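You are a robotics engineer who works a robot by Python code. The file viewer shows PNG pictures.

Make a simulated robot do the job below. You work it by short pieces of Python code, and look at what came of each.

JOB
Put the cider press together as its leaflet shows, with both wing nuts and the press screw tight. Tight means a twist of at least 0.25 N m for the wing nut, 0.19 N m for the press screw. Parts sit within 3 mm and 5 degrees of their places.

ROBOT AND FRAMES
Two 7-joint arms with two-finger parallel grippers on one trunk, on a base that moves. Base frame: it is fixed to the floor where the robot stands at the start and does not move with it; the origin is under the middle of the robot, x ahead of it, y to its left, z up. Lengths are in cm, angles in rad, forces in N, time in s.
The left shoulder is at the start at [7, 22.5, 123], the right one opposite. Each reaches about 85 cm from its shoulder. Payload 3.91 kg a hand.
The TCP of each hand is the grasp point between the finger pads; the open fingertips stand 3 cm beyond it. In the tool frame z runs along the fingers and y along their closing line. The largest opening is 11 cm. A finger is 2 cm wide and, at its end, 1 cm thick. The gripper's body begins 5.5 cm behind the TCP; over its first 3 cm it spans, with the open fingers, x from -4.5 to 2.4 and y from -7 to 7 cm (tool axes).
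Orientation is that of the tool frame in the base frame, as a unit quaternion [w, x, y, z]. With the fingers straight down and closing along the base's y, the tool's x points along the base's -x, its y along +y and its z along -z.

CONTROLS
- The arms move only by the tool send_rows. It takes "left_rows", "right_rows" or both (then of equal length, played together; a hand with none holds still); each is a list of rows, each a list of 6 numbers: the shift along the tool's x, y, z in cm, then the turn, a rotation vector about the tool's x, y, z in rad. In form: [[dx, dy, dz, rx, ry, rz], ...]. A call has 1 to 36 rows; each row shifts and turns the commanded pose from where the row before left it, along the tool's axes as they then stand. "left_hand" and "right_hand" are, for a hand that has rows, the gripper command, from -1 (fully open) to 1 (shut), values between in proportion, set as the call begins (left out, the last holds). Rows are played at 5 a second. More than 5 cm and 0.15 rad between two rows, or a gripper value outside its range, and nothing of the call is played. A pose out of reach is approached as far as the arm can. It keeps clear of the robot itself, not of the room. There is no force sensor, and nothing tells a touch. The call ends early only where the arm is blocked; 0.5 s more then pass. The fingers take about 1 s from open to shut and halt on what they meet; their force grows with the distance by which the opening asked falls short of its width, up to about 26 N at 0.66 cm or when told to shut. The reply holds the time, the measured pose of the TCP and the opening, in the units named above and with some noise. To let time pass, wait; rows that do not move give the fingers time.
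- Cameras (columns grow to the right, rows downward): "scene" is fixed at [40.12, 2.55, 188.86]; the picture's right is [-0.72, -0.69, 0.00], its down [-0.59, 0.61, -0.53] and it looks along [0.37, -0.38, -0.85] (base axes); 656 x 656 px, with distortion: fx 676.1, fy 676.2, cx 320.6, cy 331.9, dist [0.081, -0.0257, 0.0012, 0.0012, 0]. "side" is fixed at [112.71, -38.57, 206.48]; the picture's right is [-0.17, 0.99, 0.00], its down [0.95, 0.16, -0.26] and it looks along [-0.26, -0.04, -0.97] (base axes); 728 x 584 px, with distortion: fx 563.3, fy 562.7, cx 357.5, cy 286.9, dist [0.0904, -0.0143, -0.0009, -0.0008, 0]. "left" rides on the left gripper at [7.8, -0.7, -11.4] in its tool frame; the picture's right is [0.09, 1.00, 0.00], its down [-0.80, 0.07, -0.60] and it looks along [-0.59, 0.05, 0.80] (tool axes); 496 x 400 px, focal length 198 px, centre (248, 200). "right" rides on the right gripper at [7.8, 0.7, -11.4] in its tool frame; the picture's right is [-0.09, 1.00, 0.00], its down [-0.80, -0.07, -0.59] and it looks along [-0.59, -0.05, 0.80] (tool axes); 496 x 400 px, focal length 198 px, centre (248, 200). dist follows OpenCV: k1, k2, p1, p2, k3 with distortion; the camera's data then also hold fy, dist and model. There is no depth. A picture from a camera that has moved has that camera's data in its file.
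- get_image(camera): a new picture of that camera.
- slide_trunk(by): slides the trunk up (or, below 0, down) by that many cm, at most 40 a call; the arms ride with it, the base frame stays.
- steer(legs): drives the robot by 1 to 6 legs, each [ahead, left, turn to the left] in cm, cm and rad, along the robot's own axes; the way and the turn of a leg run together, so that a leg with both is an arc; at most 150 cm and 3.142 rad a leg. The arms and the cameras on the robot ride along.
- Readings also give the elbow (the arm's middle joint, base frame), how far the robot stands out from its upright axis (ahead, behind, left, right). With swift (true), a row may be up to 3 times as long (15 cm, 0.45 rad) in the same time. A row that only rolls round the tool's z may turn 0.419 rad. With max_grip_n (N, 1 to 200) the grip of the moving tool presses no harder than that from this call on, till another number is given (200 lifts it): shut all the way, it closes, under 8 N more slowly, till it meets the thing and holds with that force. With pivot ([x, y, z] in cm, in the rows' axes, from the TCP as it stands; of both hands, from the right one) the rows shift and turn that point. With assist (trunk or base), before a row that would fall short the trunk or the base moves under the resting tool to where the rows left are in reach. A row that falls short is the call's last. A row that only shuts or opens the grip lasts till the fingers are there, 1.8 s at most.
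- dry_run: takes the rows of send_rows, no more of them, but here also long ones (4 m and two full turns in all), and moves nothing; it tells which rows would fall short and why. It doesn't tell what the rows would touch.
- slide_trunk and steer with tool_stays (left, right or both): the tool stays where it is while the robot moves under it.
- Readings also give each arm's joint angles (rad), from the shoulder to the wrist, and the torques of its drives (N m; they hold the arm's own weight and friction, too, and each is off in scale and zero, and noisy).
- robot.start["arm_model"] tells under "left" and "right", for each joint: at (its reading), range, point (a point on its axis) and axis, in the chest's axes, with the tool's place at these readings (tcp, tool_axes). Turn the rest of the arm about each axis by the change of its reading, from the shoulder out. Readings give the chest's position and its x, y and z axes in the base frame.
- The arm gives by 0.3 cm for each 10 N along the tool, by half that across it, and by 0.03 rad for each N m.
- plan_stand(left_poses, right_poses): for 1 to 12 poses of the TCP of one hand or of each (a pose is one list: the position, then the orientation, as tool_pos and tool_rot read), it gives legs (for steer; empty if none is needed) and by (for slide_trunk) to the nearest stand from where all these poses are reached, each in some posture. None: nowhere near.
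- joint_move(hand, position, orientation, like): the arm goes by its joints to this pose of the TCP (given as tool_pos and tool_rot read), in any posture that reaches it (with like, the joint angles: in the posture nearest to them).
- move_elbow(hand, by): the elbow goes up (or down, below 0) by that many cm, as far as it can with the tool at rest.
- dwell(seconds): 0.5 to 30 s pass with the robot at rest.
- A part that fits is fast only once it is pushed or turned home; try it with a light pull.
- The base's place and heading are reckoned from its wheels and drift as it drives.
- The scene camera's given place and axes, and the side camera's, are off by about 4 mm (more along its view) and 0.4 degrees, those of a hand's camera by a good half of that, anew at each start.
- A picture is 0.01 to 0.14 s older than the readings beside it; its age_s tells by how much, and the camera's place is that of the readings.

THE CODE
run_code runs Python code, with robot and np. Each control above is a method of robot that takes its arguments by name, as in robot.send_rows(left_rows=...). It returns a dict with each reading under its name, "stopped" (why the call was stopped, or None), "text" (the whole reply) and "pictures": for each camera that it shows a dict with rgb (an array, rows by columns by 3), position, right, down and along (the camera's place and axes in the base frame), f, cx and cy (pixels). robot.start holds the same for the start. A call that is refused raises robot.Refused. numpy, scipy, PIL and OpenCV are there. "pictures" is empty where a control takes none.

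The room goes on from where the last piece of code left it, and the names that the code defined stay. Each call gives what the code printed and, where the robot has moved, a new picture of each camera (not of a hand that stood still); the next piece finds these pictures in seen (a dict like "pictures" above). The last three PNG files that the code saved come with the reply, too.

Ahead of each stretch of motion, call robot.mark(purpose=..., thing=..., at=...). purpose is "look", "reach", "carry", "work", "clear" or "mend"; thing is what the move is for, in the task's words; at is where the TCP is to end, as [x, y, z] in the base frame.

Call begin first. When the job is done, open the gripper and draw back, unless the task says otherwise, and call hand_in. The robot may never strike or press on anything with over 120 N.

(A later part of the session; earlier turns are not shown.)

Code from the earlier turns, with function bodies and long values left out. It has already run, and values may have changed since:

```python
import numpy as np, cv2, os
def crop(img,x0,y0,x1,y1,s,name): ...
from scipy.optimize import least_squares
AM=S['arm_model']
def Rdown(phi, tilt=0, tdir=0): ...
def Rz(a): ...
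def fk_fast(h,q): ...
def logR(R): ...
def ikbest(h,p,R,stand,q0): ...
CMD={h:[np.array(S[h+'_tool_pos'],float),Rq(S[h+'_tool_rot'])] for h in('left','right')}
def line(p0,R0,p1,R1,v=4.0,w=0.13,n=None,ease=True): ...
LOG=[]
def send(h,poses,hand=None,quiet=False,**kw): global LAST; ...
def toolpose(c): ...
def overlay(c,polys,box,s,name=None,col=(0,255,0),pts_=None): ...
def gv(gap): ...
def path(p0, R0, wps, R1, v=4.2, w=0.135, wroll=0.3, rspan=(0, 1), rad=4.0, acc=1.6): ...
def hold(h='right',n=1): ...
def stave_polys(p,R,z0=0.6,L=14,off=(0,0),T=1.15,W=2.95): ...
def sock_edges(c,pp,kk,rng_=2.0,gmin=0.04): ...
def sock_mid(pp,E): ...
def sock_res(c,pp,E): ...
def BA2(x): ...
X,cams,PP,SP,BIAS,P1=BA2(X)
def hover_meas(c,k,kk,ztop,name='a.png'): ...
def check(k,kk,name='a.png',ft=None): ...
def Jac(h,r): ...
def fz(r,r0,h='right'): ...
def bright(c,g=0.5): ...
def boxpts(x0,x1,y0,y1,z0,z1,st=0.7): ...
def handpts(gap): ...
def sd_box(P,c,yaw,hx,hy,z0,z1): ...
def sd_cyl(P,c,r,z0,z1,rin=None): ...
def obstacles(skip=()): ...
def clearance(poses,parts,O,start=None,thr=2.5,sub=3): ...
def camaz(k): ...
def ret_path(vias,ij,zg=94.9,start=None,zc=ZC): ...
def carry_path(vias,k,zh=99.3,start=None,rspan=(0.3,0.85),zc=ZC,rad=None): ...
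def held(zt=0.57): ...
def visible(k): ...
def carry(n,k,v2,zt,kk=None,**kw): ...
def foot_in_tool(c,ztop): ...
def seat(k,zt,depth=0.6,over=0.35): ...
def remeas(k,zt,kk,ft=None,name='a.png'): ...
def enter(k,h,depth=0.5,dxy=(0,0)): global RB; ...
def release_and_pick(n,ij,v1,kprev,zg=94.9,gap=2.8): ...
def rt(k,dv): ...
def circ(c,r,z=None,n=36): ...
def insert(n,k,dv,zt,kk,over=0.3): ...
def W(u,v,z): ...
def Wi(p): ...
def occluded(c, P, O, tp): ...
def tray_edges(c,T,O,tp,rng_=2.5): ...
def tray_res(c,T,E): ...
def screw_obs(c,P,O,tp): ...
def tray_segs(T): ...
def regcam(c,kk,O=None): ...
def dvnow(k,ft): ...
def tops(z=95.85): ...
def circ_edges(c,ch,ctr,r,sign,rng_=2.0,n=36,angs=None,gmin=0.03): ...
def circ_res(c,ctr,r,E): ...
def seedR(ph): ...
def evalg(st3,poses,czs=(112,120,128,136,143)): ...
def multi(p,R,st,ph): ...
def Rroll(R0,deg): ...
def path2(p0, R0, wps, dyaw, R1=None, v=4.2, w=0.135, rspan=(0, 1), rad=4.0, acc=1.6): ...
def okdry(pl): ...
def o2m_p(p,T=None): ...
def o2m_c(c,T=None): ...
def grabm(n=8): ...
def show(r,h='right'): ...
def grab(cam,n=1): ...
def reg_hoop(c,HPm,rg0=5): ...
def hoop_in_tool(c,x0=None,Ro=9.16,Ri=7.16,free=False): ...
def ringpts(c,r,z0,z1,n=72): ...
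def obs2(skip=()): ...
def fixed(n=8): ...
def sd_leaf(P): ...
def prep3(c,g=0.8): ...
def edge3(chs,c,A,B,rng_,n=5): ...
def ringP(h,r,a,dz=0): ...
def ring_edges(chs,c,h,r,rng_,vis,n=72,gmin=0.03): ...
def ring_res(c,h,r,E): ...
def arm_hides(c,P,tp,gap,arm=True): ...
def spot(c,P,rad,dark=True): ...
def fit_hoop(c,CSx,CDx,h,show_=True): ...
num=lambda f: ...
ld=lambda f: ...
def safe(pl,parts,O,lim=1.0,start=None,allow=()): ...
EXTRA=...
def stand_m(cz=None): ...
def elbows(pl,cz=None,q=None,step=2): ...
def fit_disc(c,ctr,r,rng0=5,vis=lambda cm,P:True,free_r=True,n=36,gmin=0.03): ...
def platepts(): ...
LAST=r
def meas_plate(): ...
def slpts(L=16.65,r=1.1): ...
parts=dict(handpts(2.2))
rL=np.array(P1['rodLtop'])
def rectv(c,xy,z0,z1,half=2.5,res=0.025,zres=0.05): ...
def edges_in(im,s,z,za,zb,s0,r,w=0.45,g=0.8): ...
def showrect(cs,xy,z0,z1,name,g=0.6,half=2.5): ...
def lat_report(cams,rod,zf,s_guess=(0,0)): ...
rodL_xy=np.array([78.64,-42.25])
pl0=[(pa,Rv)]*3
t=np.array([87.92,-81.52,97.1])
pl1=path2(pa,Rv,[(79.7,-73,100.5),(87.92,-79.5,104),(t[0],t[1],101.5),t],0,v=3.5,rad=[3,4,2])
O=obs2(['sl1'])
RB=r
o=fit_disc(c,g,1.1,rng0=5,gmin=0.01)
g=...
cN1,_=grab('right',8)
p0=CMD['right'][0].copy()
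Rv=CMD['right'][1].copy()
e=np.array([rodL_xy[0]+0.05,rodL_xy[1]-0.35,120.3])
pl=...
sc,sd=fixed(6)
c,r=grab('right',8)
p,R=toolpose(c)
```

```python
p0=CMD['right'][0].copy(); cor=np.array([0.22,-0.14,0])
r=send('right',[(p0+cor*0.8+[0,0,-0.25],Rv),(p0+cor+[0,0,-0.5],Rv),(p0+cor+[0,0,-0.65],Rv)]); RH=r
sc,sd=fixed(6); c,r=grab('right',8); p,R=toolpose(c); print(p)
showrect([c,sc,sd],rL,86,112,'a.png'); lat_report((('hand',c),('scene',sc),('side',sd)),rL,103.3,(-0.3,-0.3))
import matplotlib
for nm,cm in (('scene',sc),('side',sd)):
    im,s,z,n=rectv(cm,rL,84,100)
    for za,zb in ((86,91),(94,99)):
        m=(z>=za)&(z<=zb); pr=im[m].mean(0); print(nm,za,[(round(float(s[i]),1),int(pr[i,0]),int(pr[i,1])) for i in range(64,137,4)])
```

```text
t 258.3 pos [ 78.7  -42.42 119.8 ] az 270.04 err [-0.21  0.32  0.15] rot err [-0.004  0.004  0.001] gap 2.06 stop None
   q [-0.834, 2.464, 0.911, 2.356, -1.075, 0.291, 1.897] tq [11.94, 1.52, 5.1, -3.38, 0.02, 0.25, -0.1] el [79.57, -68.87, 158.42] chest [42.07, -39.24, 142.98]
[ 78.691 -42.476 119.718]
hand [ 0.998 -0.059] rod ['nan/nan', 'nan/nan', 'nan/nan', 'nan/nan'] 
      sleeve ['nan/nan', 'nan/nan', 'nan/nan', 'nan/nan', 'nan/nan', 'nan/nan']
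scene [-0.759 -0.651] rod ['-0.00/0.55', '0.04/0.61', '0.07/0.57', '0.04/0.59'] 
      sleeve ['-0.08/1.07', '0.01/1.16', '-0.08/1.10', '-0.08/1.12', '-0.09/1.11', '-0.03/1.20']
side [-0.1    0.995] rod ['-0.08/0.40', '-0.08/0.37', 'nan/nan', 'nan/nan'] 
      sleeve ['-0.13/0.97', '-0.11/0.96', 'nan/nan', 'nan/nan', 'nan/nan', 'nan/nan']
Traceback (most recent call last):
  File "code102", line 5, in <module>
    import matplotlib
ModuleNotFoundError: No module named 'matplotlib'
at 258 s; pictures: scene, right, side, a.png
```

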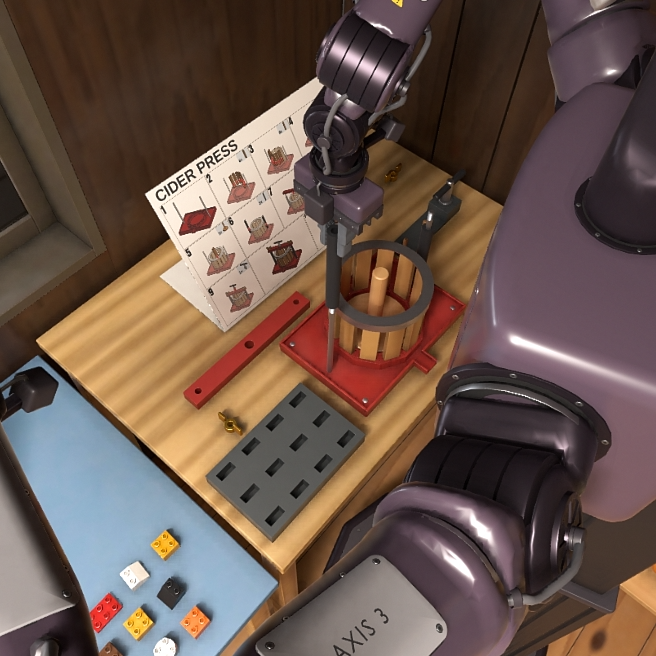

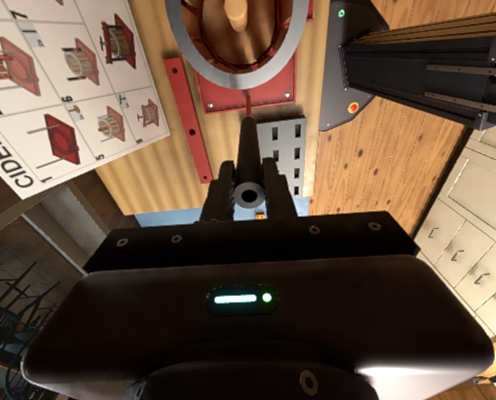

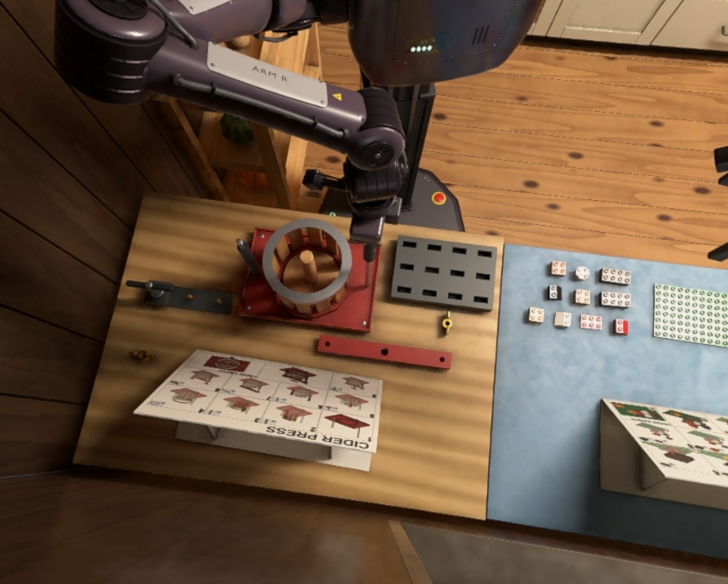

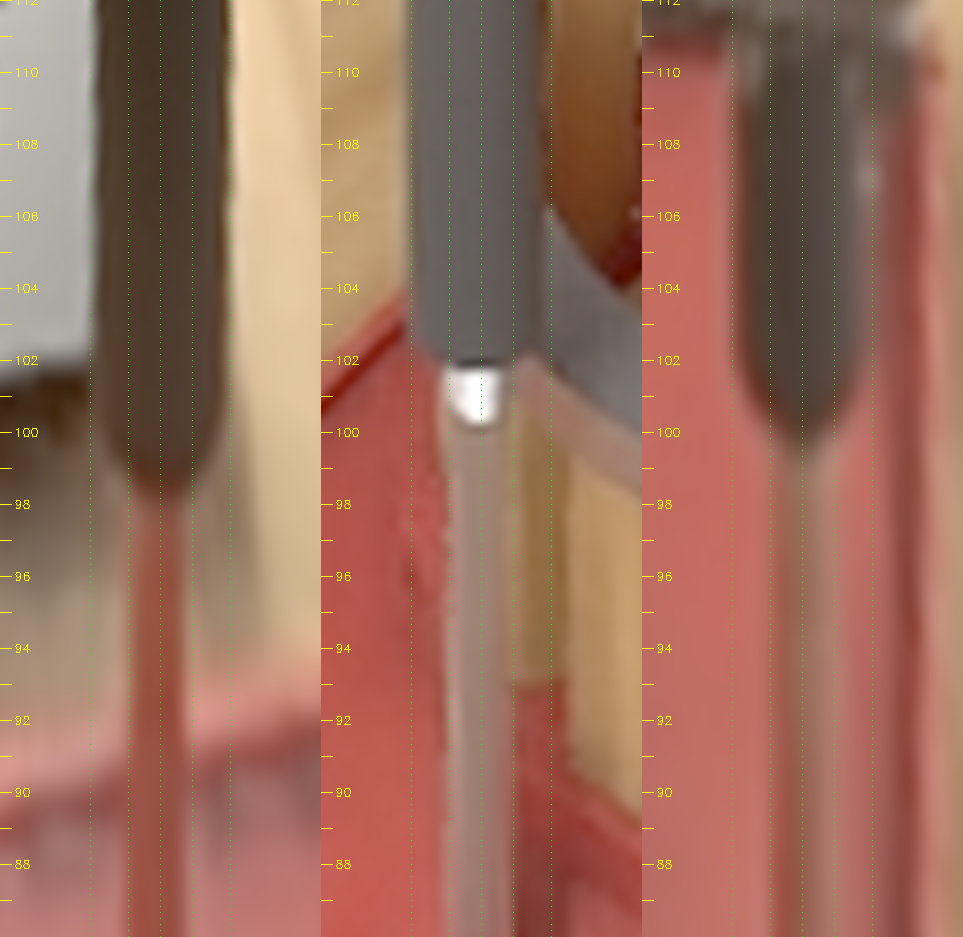

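```python
lat_report((('hand',c),),rL,103.3,(-0.05,0.0))
for nm,cm in (('hand',c),('scene',sc),('side',sd)):
    im,s,z,n=rectv(cm,rL,84,112)
    for za,zb in ((86,89),(94,97),(104,106)):
        m=(z>=za)&(z<=zb); pr=im[m].mean(0); print(nm,za,' '.join('%.1f:%d/%d'%(s[i],pr[i,0],pr[i,1]) for i in (range(64,137,4) if za<100 else list(range(40,72,4))+list(range(128,164,4)))))
```

```text
hand [ 0.998 -0.059] rod ['-0.05/0.42', '-0.06/0.41', '-0.00/0.35', 'nan/nan'] 
      sleeve ['0.01/1.06', '0.02/1.07', '0.02/1.07', '0.05/1.07', '0.05/1.07', '0.06/1.06']
hand 86 -0.9:139/70 -0.8:142/72 -0.7:143/70 -0.6:135/61 -0.5:123/48 -0.4:115/40 -0.3:112/38 -0.2:111/38 -0.1:109/38 -0.0:107/37 0.1:105/35 0.2:107/37 0.3:115/45 0.4:130/60 0.5:145/74 0.6:149/78 0.7:145/74 0.8:140/70 0.9:138/68
hand 94 -0.9:117/89 -0.8:124/93 -0.7:129/93 -0.6:128/85 -0.5:122/72 -0.4:115/57 -0.3:110/47 -0.2:107/42 -0.1:106/40 -0.0:105/38 0.1:102/37 0.2:101/40 0.3:105/51 0.4:117/69 0.5:124/83 0.6:119/83 0.7:114/82 0.8:114/83 0.9:114/84
hand 104 -1.5:134/131 -1.4:134/131 -1.3:137/133 -1.2:135/131 -1.1:108/101 -1.0:65/55 -0.9:39/28 -0.8:37/23 0.7:40/27 0.8:42/28 0.9:40/24 1.0:67/46 1.1:131/104 1.2:195/161 1.3:211/173 1.4:209/168 1.5:209/168
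scene 86 -0.9:161/50 -0.8:155/50 -0.7:150/53 -0.6:149/65 -0.5:147/77 -0.4:137/80 -0.3:125/77 -0.2:117/75 -0.1:115/74 -0.0:115/72 0.1:113/67 0.2:113/63 0.3:118/64 0.4:113/56 0.5:97/38 0.6:85/25 0.7:84/22 0.8:84/23 0.9:85/24
scene 94 -0.9:132/41 -0.8:134/43 -0.7:132/46 -0.6:135/58 -0.5:140/77 -0.4:138/89 -0.3:128/90 -0.2:118/86 -0.1:115/84 -0.0:115/83 0.1:115/82 0.2:114/79 0.3:114/76 0.4:120/79 0.5:123/81 0.6:118/76 0.7:109/68 0.8:101/62 0.9:98/60
scene 104 -1.5:152/109 -1.4:153/111 -1.3:144/107 -1.2:119/89 -1.1:86/65 -1.0:64/50 -0.9:59/51 -0.8:59/52 0.7:45/36 0.8:43/34 0.9:47/36 1.0:57/45 1.1:66/54 1.2:66/53 1.3:62/47 1.4:59/42 1.5:59/38
side 86 -0.9:165/69 -0.8:165/71 -0.7:164/72 -0.6:155/67 -0.5:139/56 -0.4:123/44 -0.3:112/39 -0.2:106/39 -0.1:105/42 -0.0:106/47 0.1:110/53 0.2:115/58 0.3:123/65 0.4:132/71 0.5:139/73 0.6:142/71 0.7:142/67 0.8:141/63 0.9:139/60
side 94 -0.9:166/63 -0.8:164/64 -0.7:160/64 -0.6:152/62 -0.5:140/58 -0.4:125/52 -0.3:114/48 -0.2:109/51 -0.1:108/55 -0.0:108/59 0.1:111/63 0.2:116/67 0.3:124/72 0.4:134/76 0.5:143/77 0.6:148/73 0.7:150/68 0.8:150/64 0.9:150/61
side 104 -1.5:163/61 -1.4:162/65 -1.3:156/67 -1.2:137/60 -1.1:106/44 -1.0:77/31 -0.9:56/24 -0.8:44/22 0.7:54/42 0.8:61/46 0.9:71/50 1.0:80/53 1.1:86/51 1.2:89/46 1.3:89/41 1.4:89/36 1.5:89/32
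at 258 s; pictures: none, as the robot has not moved
```

```python
p0=CMD['right'][0].copy(); cor=np.array([-0.02,0.01,0])
r=send('right',[(p0+cor+[0,0,-0.25],Rv),(p0+cor+[0,0,-0.55],Rv),(p0+cor+[0,0,-0.95],Rv)]); print('fz',fz(r,RH))
sc,sd=fixed(6); c,r=grab('right',8); p,R=toolpose(c); print(p)
showrect([c,sc,sd],rL,86,112,'a.png'); lat_report((('hand',c),('scene',sc),('side',sd)),rL,102.5,(-0.1,-0.05))
```

```text
t 259.3 pos [ 78.82 -42.54 118.78] az 270.04 err [-0.07  0.19  0.08] rot err [-0.004  0.004  0.001] gap 2.06 stop None
   q [-0.859, 2.475, 0.895, 2.353, -1.059, 0.258, 1.895] tq [11.95, 1.41, 5.0, -3.3, 0.0, 0.26, -0.1] el [79.54, -68.27, 158.07] chest [42.07, -39.23, 142.97]
fz 0.2
[ 78.644 -42.502 118.777]
hand [ 0.998 -0.064] rod ['-0.11/0.41', '-0.11/0.39', '-0.11/0.44', 'nan/nan'] 
      sleeve ['-0.04/1.06', '-0.04/1.09', '-0.03/1.07', '-0.01/1.09', '-0.00/1.07', '0.01/1.06']
scene [-0.759 -0.651] rod ['-0.00/0.55', '0.04/0.61', '0.07/0.57', '0.04/0.59'] 
      sleeve ['-0.06/1.06', '0.05/1.20', '-0.13/1.02', '-0.09/1.09', '-0.06/1.11', '-0.01/1.19']
side [-0.1    0.995] rod ['-0.05/0.40', '-0.08/0.37', 'nan/nan', 'nan/nan'] 
      sleeve ['-0.14/0.96', '-0.14/0.99', '0.07/1.17', 'nan/nan', '0.17/1.02', 'nan/nan']
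at 259 s; pictures: scene, right, side, a.png
```

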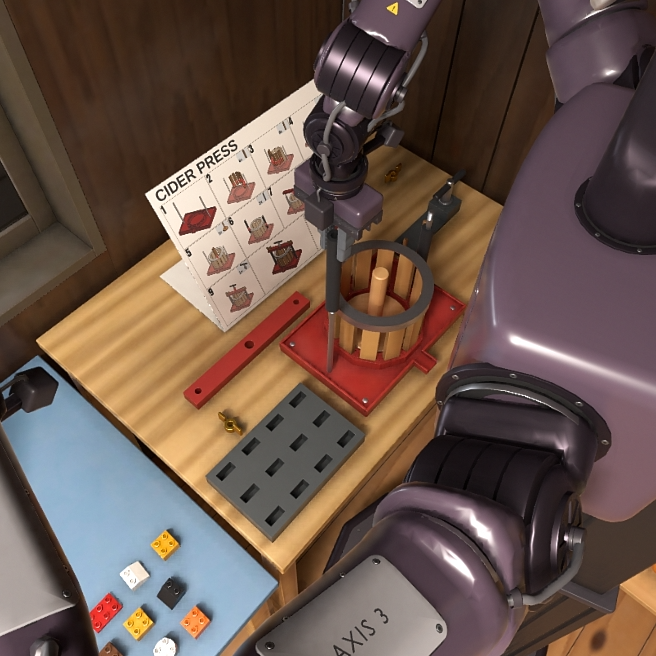

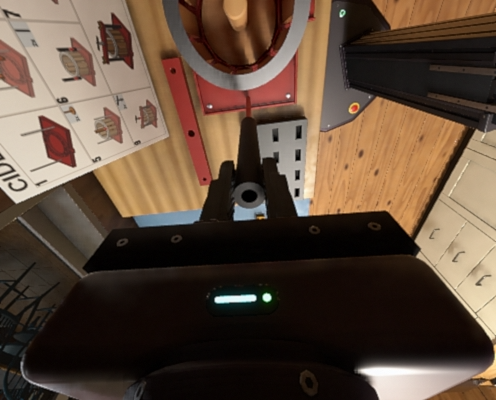

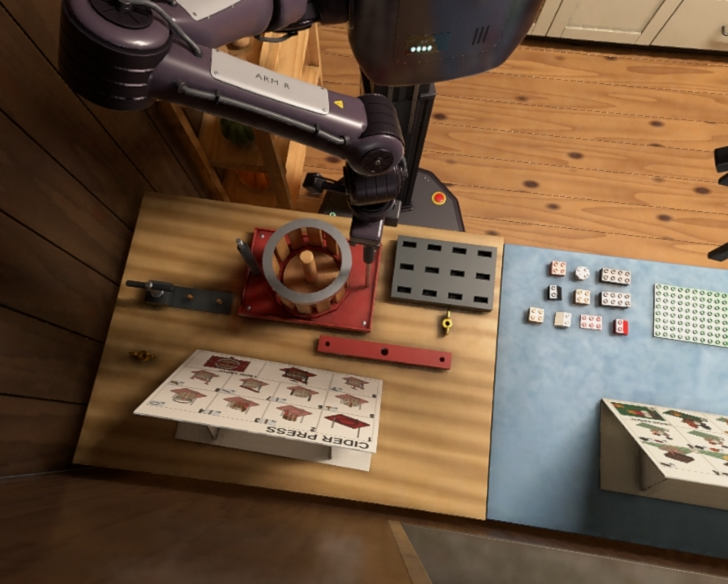

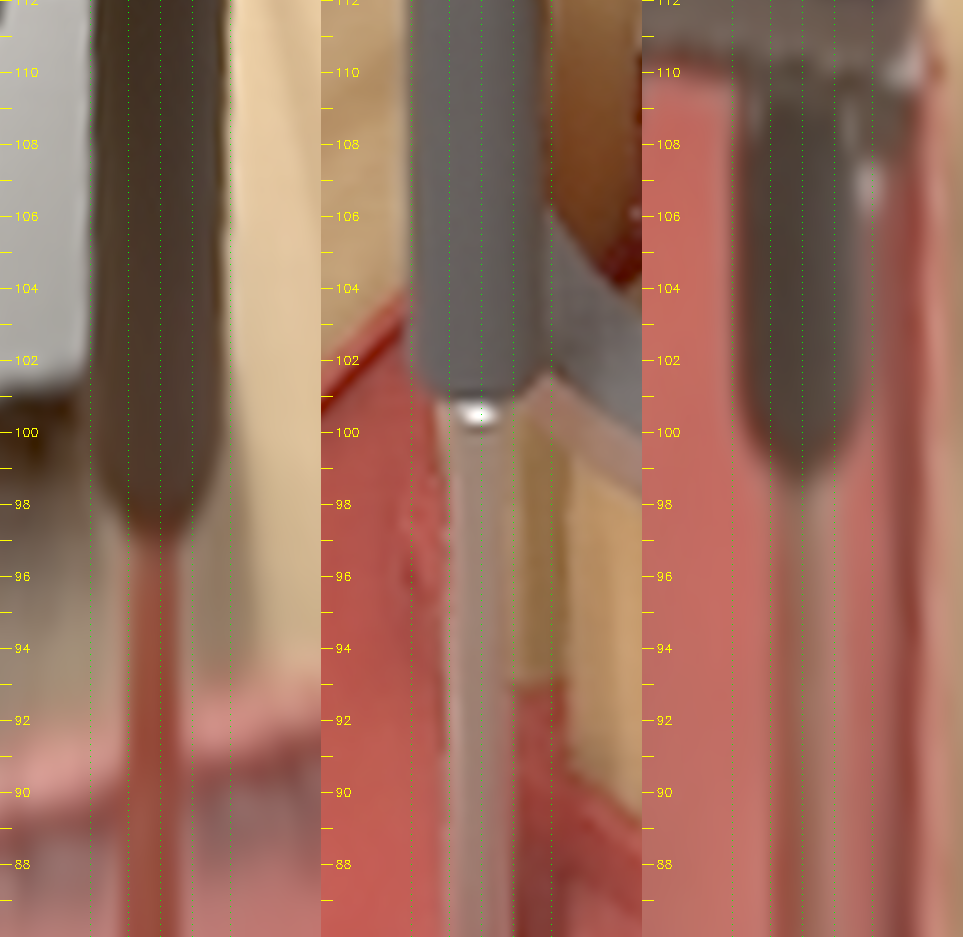

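```python
print('left',LAST['left_tool_pos'],LAST['left_elbow'], LAST['stands out'])
assert LAST['left_tool_pos'][2]-19.6>95
p0=CMD['right'][0].copy()
cl=clearance([(p0-[0,0,20.8],Rv)],handpts(2.2),obs2(['sl1','sl2','rodL']),None,3,20); print(cl); assert all(v[0]>1 for v in cl.values())
r=robot.slide_trunk(by=-19.6); LAST=r; CMD['right'][0][2]-=19.6; show(r,'right'); r1=r; print(r['stopped'],'fz',fz(r,RH))
if not r['stopped'] and fz(r,RH)<10:
    p0=CMD['right'][0].copy()
    r=send('right',[(p0+[0,0,-0.55],Rv),(p0+[0,0,-0.95],Rv)]); print('fz',fz(r,r1))
c,_=grab('right',3); crop(bright(c,0.6)['rgb'],190,90,310,230,6,'b.png')
```

```text
left [72.05, 8.57, 129.92] [42.01, 9.55, 158.88] [51.7, 26.5, 54.1, 47.5]
{('fing', 'hoop'): (2.12, 0), ('fing', 'basket'): (2.54, 0)}
t 262.2 pos [ 78.62 -42.52  99.28] az 270.29 err [-0.27  0.21  0.18] rot err [-0.001 -0.001  0.005] gap 2.06 stop None
   q [-0.862, 2.468, 0.901, 2.354, -1.066, 0.253, 1.894] tq [12.93, 0.39, 5.11, -3.77, -0.49, -0.41, -0.05] el [80.0, -68.3, 138.47] chest [41.92, -39.42, 123.42]
None fz -2.7
t 263.0 pos [ 78.65 -42.48  98.5 ] az 270.20 err [-0.24  0.25  0.35] rot err [-0.003  0.     0.004] gap 2.06 stop None
   q [-0.88, 2.48, 0.89, 2.347, -1.056, 0.232, 1.892] tq [11.55, 1.26, 4.06, -2.93, -0.19, -0.32, -0.08] el [80.14, -68.17, 138.31] chest [41.93, -39.3, 123.42]
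fz 5.7
at 263 s; pictures: scene, right, left, side, b.png
```

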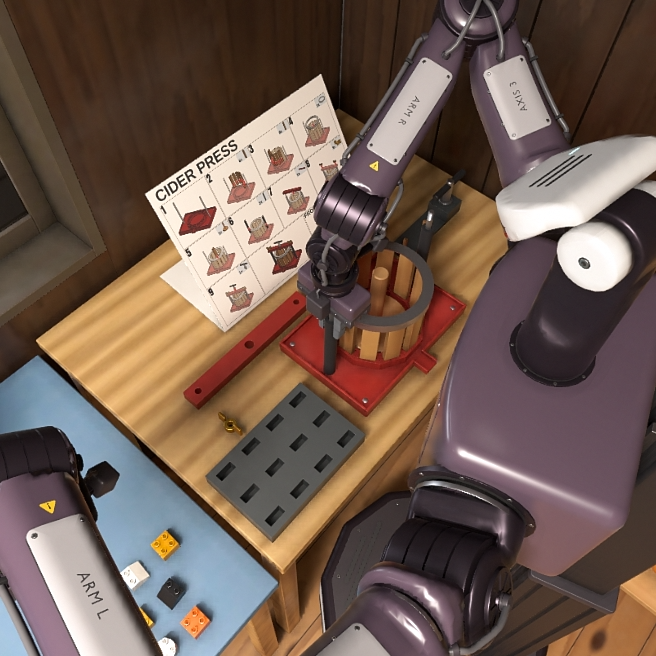

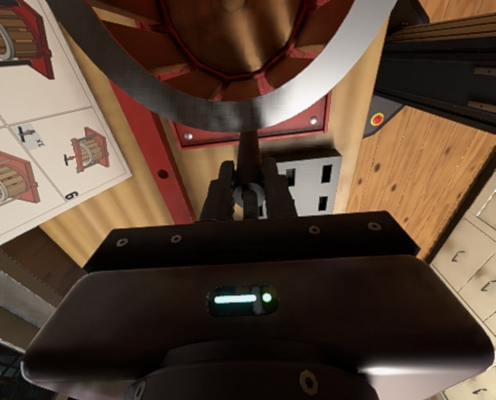

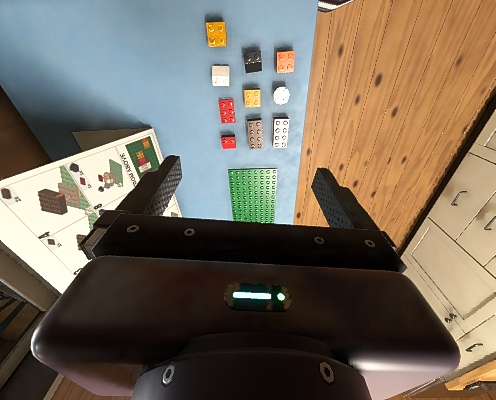

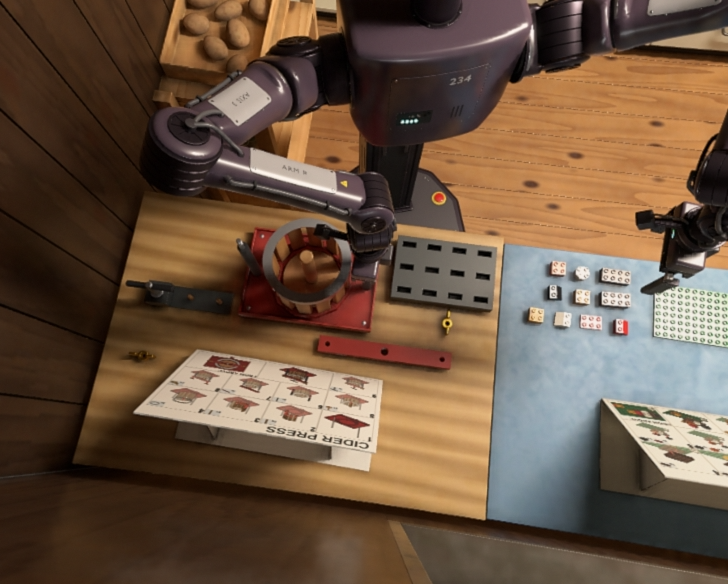

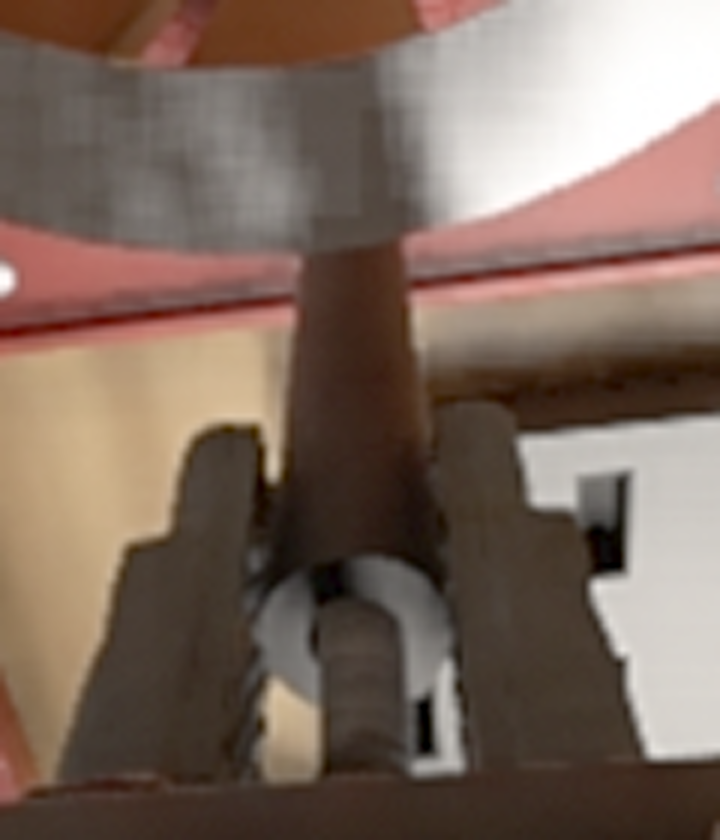

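```python
EXTRA['slL']=lambda P:sd_cyl(P,rodL_xy,1.1,82,99.1)
print({k:np.round(v,2) for k,v in P1.items()})
p0=CMD['right'][0].copy(); R0=CMD['right'][1].copy(); pa=p0+[0,0.05,0.3]
Rb=Rdown(272.05); bm=np.array([92.94,-35.86,82.16])
hov=np.array([bm[0]-0.05,bm[1]-0.3,87.5])
pl0=[(pa,R0)]*3
pl1=path2(pa,R0,[(78.7,-37.0,99.8),(91.5,-36.1,96),hov],2.05,v=3.6,rad=[3,6])
O=obs2(['sl1','sl2'])
print(clearance(pl0+pl1,handpts(6.0),O,None,3,3))
g=hov-[0,0,4.3]
e=np.array([79.1,-55.2,107.0])
pl2=path2(g,Rb,[(g[0],g[1],106),(87,-50,108.5),(e[0],e[1],108.2),e],0,v=3.8,rad=[6,6,1])
dn=line(e,Rb,e-[0,0,5],Rb,n=2)
okdry(pl1+line(hov,Rb,g,Rb,n=2)+pl2+dn); elbows(pl1+line(hov,Rb,g,Rb,n=2)+pl2+dn,123.4,step=2)
```

```text
{'scrFR': array([ 88.24, -67.73,  82.01]), 'scrNR': array([ 70.86, -68.35,  82.02]), 'scrNL': array([ 69.92, -42.04,  82.01]), 'scrFL': array([ 87.3 , -41.44,  82.01]), 'beamholeR': array([ 93.39, -48.61,  82.16]), 'beamholeM': array([ 92.94, -35.86,  82.16]), 'beamholeL': array([ 92.48, -23.1 ,  82.16]), 'rodLtop': array([ 78.63, -42.25, 102.84]), 'rodRtop': array([ 79.65, -67.76, 102.84]), 'sl1': array([ 87.82, -74.69,  97.72]), 'sl2': array([ 88.04, -81.18,  97.72]), 'nutL': array([ 84.11, -22.85,  81.23]), 'nutR': array([102.45, -88.11,  81.38]), 'screwtop': array([ 88.34, -88.05,  88.99]), 'stemtop': array([117.19, -87.73,  96.57]), 'st00': array([ 67.33, -34.1 ,  94.46]), 'st01': array([ 67.11, -28.31,  94.46]), 'st02': array([ 66.89, -22.52,  94.46]), 'st03': array([ 66.67, -16.74,  94.46]), 'st10': array([ 72.82, -33.89,  94.46]), 'st11': array([ 72.6 , -28.1 ,  94.46]), 'st12': array([ 72.38, -22.31,  94.46]), 'st13': array([ 72.16, -16.53,  94.46]), 'st20': array([ 78.31, -33.68,  94.46]), 'st21': array([ 78.09, -27.89,  94.46]), 'st22': array([ 77.87, -22.11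,  94.46]), 'st23': array([ 77.65, -16.32,  94.46])}
{('body', 'rodL'): (0.9, 0), ('fing', 'slL'): (1.65, 0), ('fing', 'rodL'): (2.24, 0), ('fing', 'hoop'): (2.44, 0), ('fing', 'basket'): (2.86, 0)}
28 right hand would fall short: row 4, 5, 6, 7, 8, 9, 10, 11, 25, 26, 27, 28 (row 4: joint 1, 2 at its end (1 is at the shoulder); short by 2.5 cm and 0.0 rad; another posture of the arm reaches the last pose; with assist the robot looks for a place from which the rows are in reach)
margin,elbow [(0.13, 81, -69, 135), (0.0, 83, -64, 134), (-0.04, 83, -63, 133), (-0.12, 84, -61, 131), (-0.17, 85, -59, 129), (-0.23, 85, -57, 128), (-0.18, 85, -59, 129), (-0.1, 84, -61, 131), (-0.05, 83, -63, 133), (0.06, 81, -67, 136), (0.2, 76, -72, 140), (0.24, 71, -77, 141), (0.05, 68, -82, 136), (0.03, 70, -82, 133), (0.04, 71, -83, 132)]
at 263 s; pictures: scene, side
```

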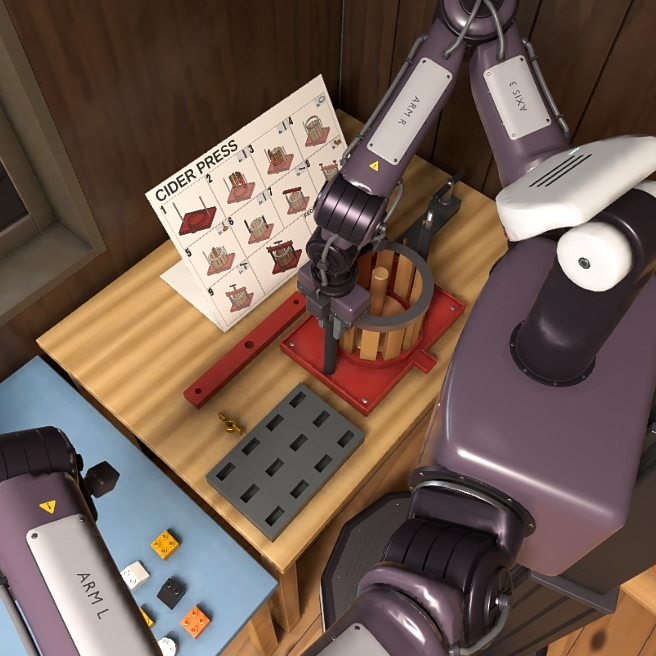

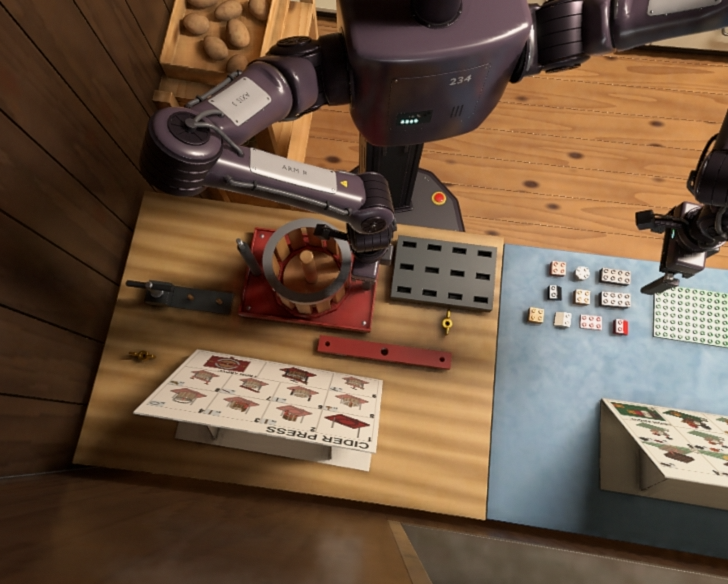

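```python
cz=[(l[3]['chest position'][2],l[3]['robot x, y, heading']) for l in LOG]
print(sorted(set((round(z),round(b[0]),round(b[1])) for z,b in cz)))
print(robot.start['arm_model']['right'] if 0 else [ (np.round(j['range'],2)) for j in robot.start['arm_model']['right']['joints']] if 'joints' in robot.start['arm_model']['right'] else robot.start['arm_model']['right'].keys())
q0=np.array(LAST['right_joint angles'])
for nm,p in (('beam',[92.9,-35.9,83.2]),('nutL',[84.1,-22.85,83.2]),('beamplace',[79.1,-55,102.2]),('beamhover',[79.1,-55,106]),('rodL',[78.6,-42.25,104]),('rodR',[79.6,-67.8,104]),('nutR',[102.45,-88.1,83.2]),('screw',[88.3,-88,89]),('screwplace',[79.1,-55,107])):
    out=[]
    for z in (104,108,112,116,120,124,128,132,136,140,144):
        o=multi(np.array(p,float),Rdown(272),stand_m(z),272); out.append('%d:%.2f'%(z,o[1]))
    print(nm,' '.join(out))
```

```text
[(118, 41, -40), (123, 0, 0), (123, 41, -40), (126, 41, -40), (133, 31, -25), (138, 41, -40), (143, 41, -40)]
dict_keys(['at', 'range', 'point', 'axis', 'slides', 'tcp', 'tool_axes', 'A', 'P', 'K', 'K2', 'T', 'TA'])
beam 104:0.34 108:0.36 112:0.37 116:0.39 120:0.41 124:0.44 128:0.46 132:0.49 136:0.53 140:0.56 144:0.47
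nutL 104:0.44 108:0.44 112:0.44 116:0.44 120:0.44 124:0.43 128:0.42 132:0.41 136:0.40 140:0.39 144:0.23
beamplace 104:-0.17 108:-0.11 112:-0.04 116:0.02 120:0.04 124:0.04 128:0.07 132:0.12 136:0.18 140:0.26 144:0.35
beamhover 104:-0.23 108:-0.17 112:-0.10 116:-0.04 120:0.03 124:0.03 128:0.04 132:0.07 136:0.12 140:0.19 144:0.27
rodL 104:0.10 108:0.18 112:0.25 116:0.21 120:0.19 124:0.18 128:0.20 132:0.23 136:0.28 140:0.35 144:0.41
rodR 104:0.01 108:-0.61 112:0.15 116:0.14 120:0.11 124:0.11 128:0.12 132:0.16 136:0.21 140:0.28 144:0.37
nutR 104:0.00 108:0.08 112:0.17 116:0.26 120:0.35 124:0.42 128:0.51 132:0.22 136:0.04 140:-1.06 144:-1.15
screw 104:0.31 108:0.37 112:0.44 116:0.51 120:0.58 124:0.65 128:0.72 132:0.76 136:0.65 140:0.76 144:0.80
screwplace 104:-0.24 108:-0.18 112:-0.12 116:-0.06 120:0.01 124:0.04 128:0.04 132:0.06 136:0.11 140:0.17 144:0.24
at 263 s; pictures: none, as the robot has not moved
```

```python
print(np.round(AM['right']['range'],2))
for nm,p in (('beam',[92.9,-35.9,83.2]),('beamhov',[92.9,-35.9,99]),('nutL',[84.1,-22.85,83.2]),('beamplace',[79.1,-55,102.2]),('rodL',[78.6,-42.25,104])):
    print(nm)
    for z in (104,108,112,116,120,124,132,140):
        q,m,el=ikbest('right',np.array(p,float),Rdown(272),stand_m(z),q0); o=multi(np.array(p,float),Rdown(272),stand_m(z),272)
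        print('  ',z,'this %.2f'%m,np.round(q,2),np.round(el),'| best %.2f'%o[1],np.round(o[0],2),np.round(o[2]))
```

```text
[[-1.15  2.97]
 [-0.4   2.57]
 [-2.57  2.57]
 [ 0.03  2.51]
 [-1.47  1.47]
 [-2.01  2.01]
 [-3.    3.  ]]
beam
   104 this -0.05 [-1.2   2.61  1.23  1.65 -1.4   0.31  1.39] [ 83. -63. 113.] | best 0.34 [ 2.17  0.44 -2.22  1.71 -1.12  0.48  1.5 ] [ 81. -61. 119.]
   108 this -0.07 [-1.22  2.63  1.13  1.66 -1.28  0.28  1.42] [ 84. -62. 117.] | best 0.36 [ 2.06  0.45 -2.21  1.7  -1.11  0.39  1.5 ] [ 82. -61. 120.]
   112 this -0.10 [-1.25  2.66  1.03  1.65 -1.16  0.26  1.45] [ 84. -61. 120.] | best 0.37 [ 1.95  0.45 -2.19  1.67 -1.09  0.3   1.48] [ 84. -61. 121.]
   116 this -0.14 [-1.29  2.7   0.94  1.63 -1.05  0.23  1.46] [ 84. -60. 123.] | best 0.39 [ 1.84  0.45 -2.17  1.62 -1.07  0.22  1.45] [ 84. -60. 122.]
   120 this -0.19 [-1.34  2.75  0.86  1.58 -0.95  0.21  1.48] [ 85. -59. 125.] | best 0.41 [ 1.72  0.44 -2.15  1.56 -1.05  0.14  1.42] [ 85. -60. 123.]
   124 this -0.25 [-1.4   2.81  0.78  1.52 -0.84  0.2   1.49] [ 85. -57. 128.] | best 0.44 [ 1.61  0.42 -2.13  1.48 -1.03  0.08  1.37] [ 85. -59. 124.]
   132 this -0.39 [-1.54  2.95  0.61  1.35 -0.64  0.22  1.55] [ 85. -53. 132.] | best 0.49 [ 1.38  0.37 -2.07  1.27 -0.97 -0.01  1.24] [ 84. -58. 126.]
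   140 this -0.57 [-1.72  3.13  0.38  1.1  -0.39  0.3   1.68] [ 83. -48. 134.] | best 0.56 [ 1.15  0.27 -2.    0.97 -0.9  -0.05  1.07] [ 82. -56. 127.]
beamhov
   104 this -0.15 [-0.87  2.71  1.21  1.49 -1.61  0.63  1.22] [ 79. -61. 122.] | best 0.25 [ 2.54  0.31 -2.32  1.59 -1.22  0.9   1.38] [ 74. -60. 127.]
   108 this -0.10 [-0.96  2.67  1.25  1.56 -1.57  0.54  1.29] [ 81. -62. 123.] | best 0.28 [ 2.45  0.36 -2.29  1.65 -1.19  0.79  1.43] [ 76. -61. 129.]
   112 this -0.07 [-1.06  2.63  1.28  1.6  -1.53  0.44  1.33] [ 82. -63. 125.] | best 0.30 [ 2.36  0.4  -2.26  1.69 -1.16  0.68  1.47] [ 78. -61. 131.]
   116 this -0.04 [-1.18  2.61  1.32  1.63 -1.51  0.34  1.36] [ 83. -63. 126.] | best 0.32 [ 2.27  0.42 -2.24  1.71 -1.14  0.58  1.49] [ 80. -61. 133.]
   120 this -0.05 [-1.2   2.61  1.23  1.65 -1.39  0.31  1.39] [ 83. -63. 129.] | best 0.34 [ 2.16  0.44 -2.22  1.71 -1.12  0.48  1.5 ] [ 81. -61. 135.]
   124 this -0.07 [-1.22  2.63  1.12  1.66 -1.27  0.28  1.42] [ 84. -62. 133.] | best 0.36 [ 2.05  0.45 -2.21  1.7  -1.11  0.38  1.5 ] [ 82. -61. 136.]
   132 this -0.14 [-1.29  2.71  0.94  1.62 -1.05  0.23  1.46] [ 84. -60. 139.] | best 0.39 [ 1.83  0.45 -2.17  1.62 -1.07  0.21  1.45] [ 84. -60. 138.]
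   140 this -0.25 [-1.4   2.82  0.78  1.52 -0.84  0.2   1.5 ] [ 85. -57. 144.] | best 0.44 [ 1.6   0.42 -2.13  1.48 -1.03  0.08  1.37] [ 85. -59. 140.]
nutL
   104 this -0.41 [-1.4   2.98  1.53  1.52 -1.57  0.18  1.64] [ 84. -52. 109.] | best 0.44 [ 2.16  0.07 -2.12  1.64 -1.02  0.56  1.87] [ 79. -50. 120.]
   108 this -0.41 [-1.5   2.97  1.54  1.5  -1.55  0.07  1.63] [ 84. -51. 110.] | best 0.44 [ 2.06  0.06 -2.12  1.63 -1.02  0.46  1.85] [ 81. -50. 121.]
   112 this -0.41 [-1.56  2.98  1.48  1.48 -1.48  0.02  1.62] [ 84. -51. 112.] | best 0.44 [ 1.95  0.06 -2.13  1.6  -1.03  0.37  1.83] [ 82. -49. 122.]
   116 this -0.43 [-1.58  3.    1.37  1.46 -1.37  0.01  1.62] [ 84. -51. 115.] | best 0.44 [ 1.83  0.05 -2.13  1.55 -1.03  0.28  1.8 ] [ 83. -49. 123.]
   120 this -0.46 [-1.61  3.02  1.27  1.42 -1.26  0.01  1.61] [ 84. -50. 118.] | best 0.44 [ 1.72  0.04 -2.13  1.48 -1.03  0.2   1.75] [ 83. -48. 124.]
   124 this -0.50 [-1.65  3.06  1.17  1.36 -1.16  0.01  1.59] [ 83. -49. 121.] | best 0.43 [ 1.59  0.03 -2.12  1.39 -1.03  0.12  1.68] [ 83. -48. 124.]
   132 this -0.60 [-1.75  3.17  0.99  1.18 -0.97  0.04  1.57] [ 82. -46. 126.] | best 0.41 [ 1.32  0.01 -2.03  1.15 -1.05 -0.05  1.48] [ 82. -48. 124.]
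   140 this -0.75 [-1.9   3.32  0.77  0.9  -0.79  0.15  1.57] [ 79. -43. 129.] | best 0.39 [ 0.76 -0.01 -1.19  0.76 -1.08 -0.76  0.7 ] [ 74. -49. 119.]
beamplace
   104 this 0.15 [ 0.22  2.42  0.42  2.28 -1.32  1.03  1.24] [ 58. -77. 127.] | best -0.17 [ 3.14  0.93 -2.42  2.25 -1.63  0.92  1.19] [ 64. -80. 123.]
   108 this 0.15 [ 0.15  2.3   0.43  2.36 -1.31  0.9   1.32] [ 61. -79. 129.] | best -0.11 [ 3.07  1.02 -2.43  2.34 -1.57  0.82  1.29] [ 66. -81. 125.]
   112 this 0.09 [ 0.01  2.16  0.5   2.42 -1.37  0.74  1.37] [ 64. -81. 130.] | best -0.04 [ 3.01  1.08 -2.47  2.41 -1.51  0.7   1.36] [ 67. -82. 127.]
   116 this 0.05 [-0.16  2.04  0.57  2.46 -1.41  0.58  1.41] [ 67. -82. 130.] | best 0.02 [ 2.94  1.12 -2.53  2.46 -1.44  0.57  1.4 ] [ 68. -82. 130.]
   120 this 0.04 [-0.37  1.95  0.65  2.48 -1.43  0.41  1.42] [ 69. -82. 131.] | best 0.04 [ 2.77  1.19 -2.49  2.48 -1.43  0.41  1.42] [ 69. -82. 131.]
   124 this 0.04 [-0.62  1.89  0.74  2.47 -1.43  0.24  1.42] [ 71. -82. 132.] | best 0.04 [ 2.52  1.25 -2.4   2.47 -1.43  0.24  1.42] [ 71. -82. 132.]
   132 this 0.11 [-1.04  1.87  0.83  2.4  -1.31 -0.06  1.36] [ 73. -82. 136.] | best 0.12 [ 1.99  1.3  -2.18  2.4  -1.35 -0.07  1.35] [ 73. -82. 135.]
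   140 this 0.22 [-0.93  2.33  0.24  2.29 -0.66 -0.14  1.41] [ 79. -73. 151.] | best 0.26 [ 1.51  1.27 -1.99  2.25 -1.2  -0.3   1.23] [ 74. -81. 139.]
rodL
   104 this 0.05 [-0.32  2.51  1.07  2.09 -1.41  0.99  1.57] [ 69. -71. 128.] | best 0.10 [ 2.86  0.61 -2.12  2.1  -1.36  1.01  1.59] [ 68. -71. 128.]
   108 this 0.11 [-0.42  2.46  1.1   2.18 -1.36  0.88  1.67] [ 71. -71. 130.] | best 0.18 [ 2.79  0.66 -2.12  2.19 -1.29  0.91  1.69] [ 69. -71. 131.]
   112 this 0.15 [-0.53  2.42  1.12  2.25 -1.32  0.76  1.74] [ 73. -72. 132.] | best 0.25 [ 2.71  0.68 -2.14  2.26 -1.21  0.79  1.76] [ 71. -71. 134.]
   116 this 0.17 [-0.65  2.4   1.13  2.3  -1.3   0.63  1.79] [ 75. -71. 134.] | best 0.21 [ 2.53  0.73 -2.06  2.3  -1.25  0.64  1.79] [ 74. -71. 135.]
   120 this 0.18 [-0.79  2.38  1.14  2.32 -1.28  0.49  1.81] [ 77. -71. 136.] | best 0.19 [ 2.36  0.76 -2.01  2.33 -1.28  0.49  1.81] [ 77. -71. 136.]
   124 this 0.18 [-0.94  2.38  1.14  2.33 -1.28  0.34  1.81] [ 79. -70. 137.] | best 0.18 [ 2.2   0.76 -2.    2.33 -1.28  0.34  1.81] [ 79. -70. 137.]
   132 this 0.10 [-1.05  2.47  0.93  2.29 -1.09  0.12  1.81] [ 81. -68. 143.] | best 0.23 [ 1.94  0.74 -2.04  2.28 -1.23  0.07  1.78] [ 82. -69. 140.]
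   140 this -0.03 [-1.19  2.6   0.74  2.19 -0.88 -0.05  1.78] [ 83. -64. 149.] | best 0.35 [ 1.73  0.69 -2.13  2.16 -1.12 -0.14  1.7 ] [ 84. -67. 143.]
at 263 s; pictures: none, as the robot has not moved
```

```python
for lean in (10,15,20,25):
    Rb=Rdown(272.05,lean,92.05); print('lean',lean)
    for nm,p,zs in (('beam',[92.9,-35.9,83.2],(112,116,120,123.4)),('beamhov',[92.9,-35.9,99],(123.4,)),('beamplace',[79.1,-55,102.2],(128,132,136,140,143)),('beamhover',[79.1,-55,106.5],(128,132,136,140,143))):
        out=[]
        for z in zs:
            q,m,el=ikbest('right',np.array(p,float),Rb,stand_m(z),q0); out.append('%d:%.2f %s'%(z,m,np.round(q[:5],1)))
        print('  ',nm,' '.join(out))
    pl1=path2(pa,R0,[(78.7,-38.6,99.8),(91.5,-38,96),hov,hov-[0,0,4.3]],2.05,R1=Rb,v=3.6,rad=[3,6,2],rspan=(0.1,0.7))
    okdry(pl1)
```

```text
lean 10
   beam 112:0.00 [-1.2  2.6  0.9  1.8 -0.9] 116:-0.05 [-1.2  2.6  0.8  1.7 -0.8] 120:-0.11 [-1.3  2.7  0.7  1.7 -0.7] 123:-0.16 [-1.3  2.7  0.7  1.6 -0.6]
   beamhov 123:0.04 [-1.1  2.5  1.   1.8 -1. ]
   beamplace 128:0.07 [-1.1  1.6  1.1  2.4 -1.4] 132:0.11 [-1.   1.6  0.9  2.4 -1.3] 136:0.17 [-1.   1.7  0.6  2.3 -1.1] 140:0.23 [-0.9  1.9  0.3  2.3 -0.8] 143:0.20 [-1.   2.4  0.   2.2 -0.3]
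   beamhover 128:0.04 [-0.2  1.7  0.4  2.5 -1.4] 132:0.06 [-1.   1.6  1.   2.4 -1.4] 136:0.11 [-1.   1.6  0.9  2.4 -1.3] 140:0.16 [-1.   1.7  0.6  2.3 -1.1] 143:0.21 [-0.9  1.8  0.4  2.3 -0.9]
10 right hand would fall short: row 7, 8, 9, 10 (row 7: joint 1, 2 at its end (1 is at the shoulder); short by 1.8 cm and 0.0 rad; another posture of the arm reaches the last pose; with assist the robot looks for a place from which the rows are in reach)
lean 15
   beam 112:0.04 [-1.1  2.5  0.8  1.8 -0.8] 116:-0.01 [-1.2  2.6  0.7  1.8 -0.6] 120:-0.08 [-1.2  2.6  0.7  1.7 -0.5] 123:-0.14 [-1.3  2.7  0.6  1.7 -0.4]
   beamhov 123:0.09 [-1.1  2.5  0.9  1.8 -0.9]
   beamplace 128:0.08 [-0.8  1.5  0.8  2.4 -1.4] 132:0.13 [-0.5  1.4  0.3  2.4 -1.3] 136:0.19 [-0.3  1.4  0.1  2.3 -1.3] 140:0.25 [-0.9  1.7  0.3  2.3 -0.8] 143:0.24 [-0.9  2.2  0.   2.2 -0.3]
   beamhover 128:-0.00 [-1.2  1.5  1.3  2.5 -1.5] 132:0.07 [-0.8  1.5  0.8  2.4 -1.4] 136:0.12 [-0.5  1.4  0.4  2.4 -1.3] 140:0.19 [-0.4  1.4  0.1  2.3 -1.3] 143:0.22 [-0.9  1.6  0.4  2.3 -0.9]
10 right hand would fall short: row 8, 9, 10 (row 8: joint 1, 2 at its end (1 is at the shoulder); short by 3.1 cm and 0.0 rad; another posture of the arm reaches the last pose; with assist the robot looks for a place from which the rows are in reach)
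lean 20
   beam 112:0.08 [-1.1  2.5  0.7  1.8 -0.6] 116:0.02 [-1.1  2.5  0.7  1.8 -0.5] 120:-0.05 [-1.2  2.6  0.6  1.7 -0.4] 123:-0.12 [-1.3  2.7  0.5  1.7 -0.3]
   beamhov 123:0.13 [-1.   2.4  0.8  1.9 -0.8]
   beamplace 128:0.09 [-0.8  1.4  0.9  2.4 -1.4] 132:0.14 [-0.7  1.3  0.6  2.4 -1.3] 136:0.21 [-0.6  1.3  0.3  2.3 -1.3] 140:0.29 [-0.5  1.2  0.1  2.2 -1.2] 143:0.36 [-0.4  1.2 -0.   2.2 -1.1]
   beamhover 128:0.04 [-1.1  1.4  1.3  2.5 -1.4] 132:0.08 [-0.8  1.4  0.9  2.4 -1.4] 136:0.14 [-0.7  1.3  0.6  2.4 -1.3] 140:0.20 [-0.6  1.3  0.3  2.3 -1.3] 143:0.26 [-0.5  1.3  0.2  2.2 -1.2]
10 right hand would fall short: row 8, 9, 10 (row 8: joint 1, 2 at its end (1 is at the shoulder); short by 1.6 cm and 0.0 rad; another posture of the arm reaches the last pose; with assist the robot looks for a place from which the rows are in reach)
lean 25
   beam 112:0.11 [-1.   2.5  0.7  1.9 -0.5] 116:0.04 [-1.1  2.5  0.6  1.8 -0.4] 120:-0.03 [-1.2  2.6  0.5  1.8 -0.2] 123:-0.10 [-1.3  2.7  0.4  1.7 -0.1]
   beamhov 123:0.17 [-1.   2.4  0.8  1.9 -0.6]
   beamplace 128:0.10 [-0.9  1.3  0.9  2.4 -1.4] 132:0.16 [-0.8  1.2  0.6  2.4 -1.3] 136:0.23 [-0.7  1.2  0.4  2.3 -1.2] 140:0.32 [-0.6  1.2  0.3  2.2 -1.2] 143:0.39 [-0.6  1.2  0.1  2.1 -1.1]
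   beamhover 128:0.07 [-1.   1.3  1.2  2.4 -1.4] 132:0.10 [-0.9  1.3  0.9  2.4 -1.4] 136:0.16 [-0.8  1.3  0.7  2.4 -1.3] 140:0.23 [-0.7  1.2  0.5  2.3 -1.2] 143:0.29 [-0.6  1.2  0.3  2.2 -1.2]
10 right hand would fall short: row 8, 9, 10 (row 8: joint 1, 2 at its end (1 is at the shoulder); short by 0.6 cm and 0.0 rad; another posture of the arm reaches the last pose; with assist the robot looks for a place from which the rows are in reach)
at 263 s; pictures: scene, side
```

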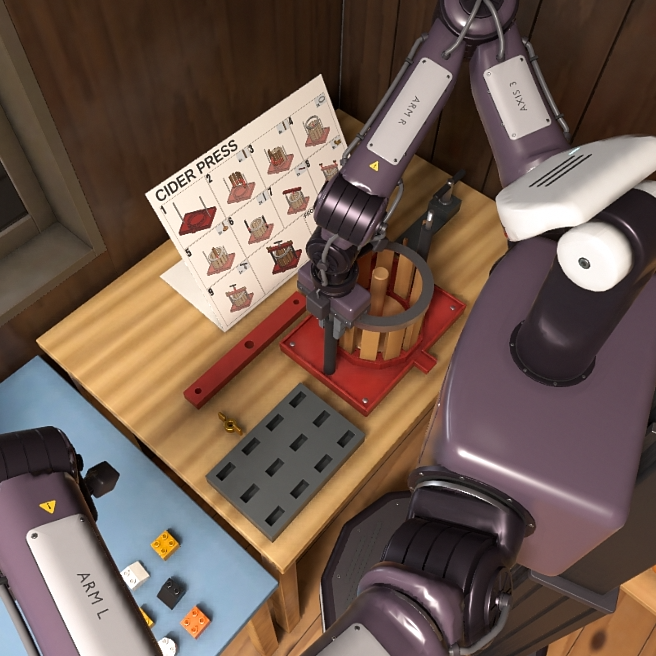

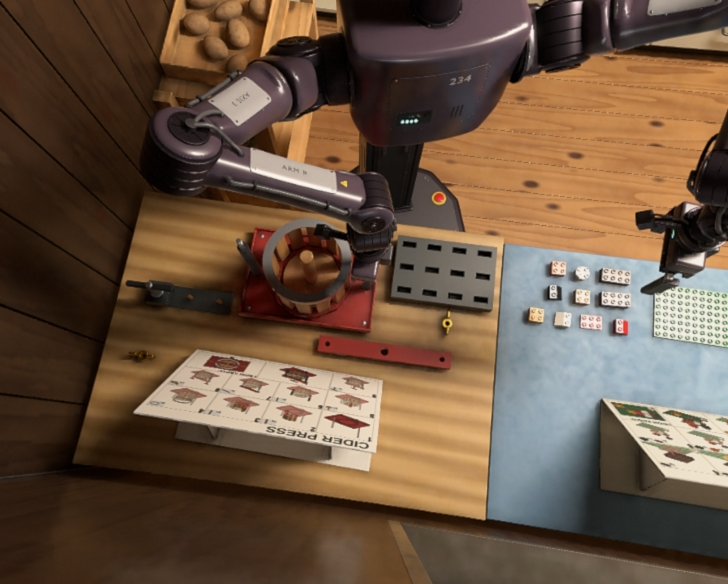

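```python
def fkw(q,st=None):
    x0,y0,hd,cz=st or stand_m(); a,b,pts,ax=fk_fast('right',np.array(q,float))
    T=lambda v:(Rz(hd)@(v+[0.48,0.16,0]))+[x0,y0,cz]
    return T(a),Rz(hd)@b,np.array([T(v) for v in pts])
p,R,pts=fkw(q0); print(p,np.round(pts,1))
def sing(tcp,tdir):
    def f(x):
        q=np.r_[-0.3,np.pi/2,x[:5]]; p,R,_=fkw(q); Rt=Rdown(271,x[5],tdir)
        return np.r_[(p-tcp)/30,logR(Rt@R.T)]
    s=least_squares(f,[0.4,2.3,-1.1,0.3,1.5,20]); return s.x,s.cost
for tcp in ([85,-46,107],[84,-50,107],[83,-54,107],[88,-46,105],[86,-42,105]):
    for td in (70,90):
        x,cst=sing(np.array(tcp,float),td); print(tcp,td,np.round(x,2),'%.1e'%cst)
```

```text
[ 78.228 -42.516  98.75 ] [[ 52.7 -51.7 123.5]
 [ 55.  -58.3 123.5]
 [ 62.  -61.7 128.1]
 [ 79.2 -68.1 138.3]
 [ 76.4 -43.  125. ]
 [ 78.1 -42.5 117.7]
 [ 78.1 -42.5 112.2]]
[85, -46, 107] 70 [ 0.51  2.43 -1.07  0.15  1.27 36.46] 9.4e-24
[85, -46, 107] 90 [ 0.44  2.3  -1.01  0.41  1.21 41.19] 4.1e-21
[84, -50, 107] 70 [ 0.61  2.42 -1.29  0.24  1.26 27.07] 2.0e-26
[84, -50, 107] 90 [ 0.56  2.31 -1.26  0.41  1.19 30.44] 8.9e-27
[83, -54, 107] 70 [ 0.67  2.41 -1.49  0.29  1.21 18.48] 2.5e-23
[83, -54, 107] 90 [ 0.64  2.33 -1.48  0.4   1.15 20.86] 2.0e-24
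[88, -46, 105] 70 [ 0.37  2.34 -0.93  0.12  1.14 39.89] 1.9e-21
[88, -46, 105] 90 [ 0.29  2.18 -0.83  0.45  1.1  48.02] 2.3e-29
[86, -42, 105] 70 [ 0.27  2.42 -0.72  0.01  1.16 47.64] 8.1e-27
[86, -42, 105] 90 [ 0.16  2.25 -0.59  0.41  1.15 56.72] 3.2e-19
at 263 s; pictures: none, as the robot has not moved
```

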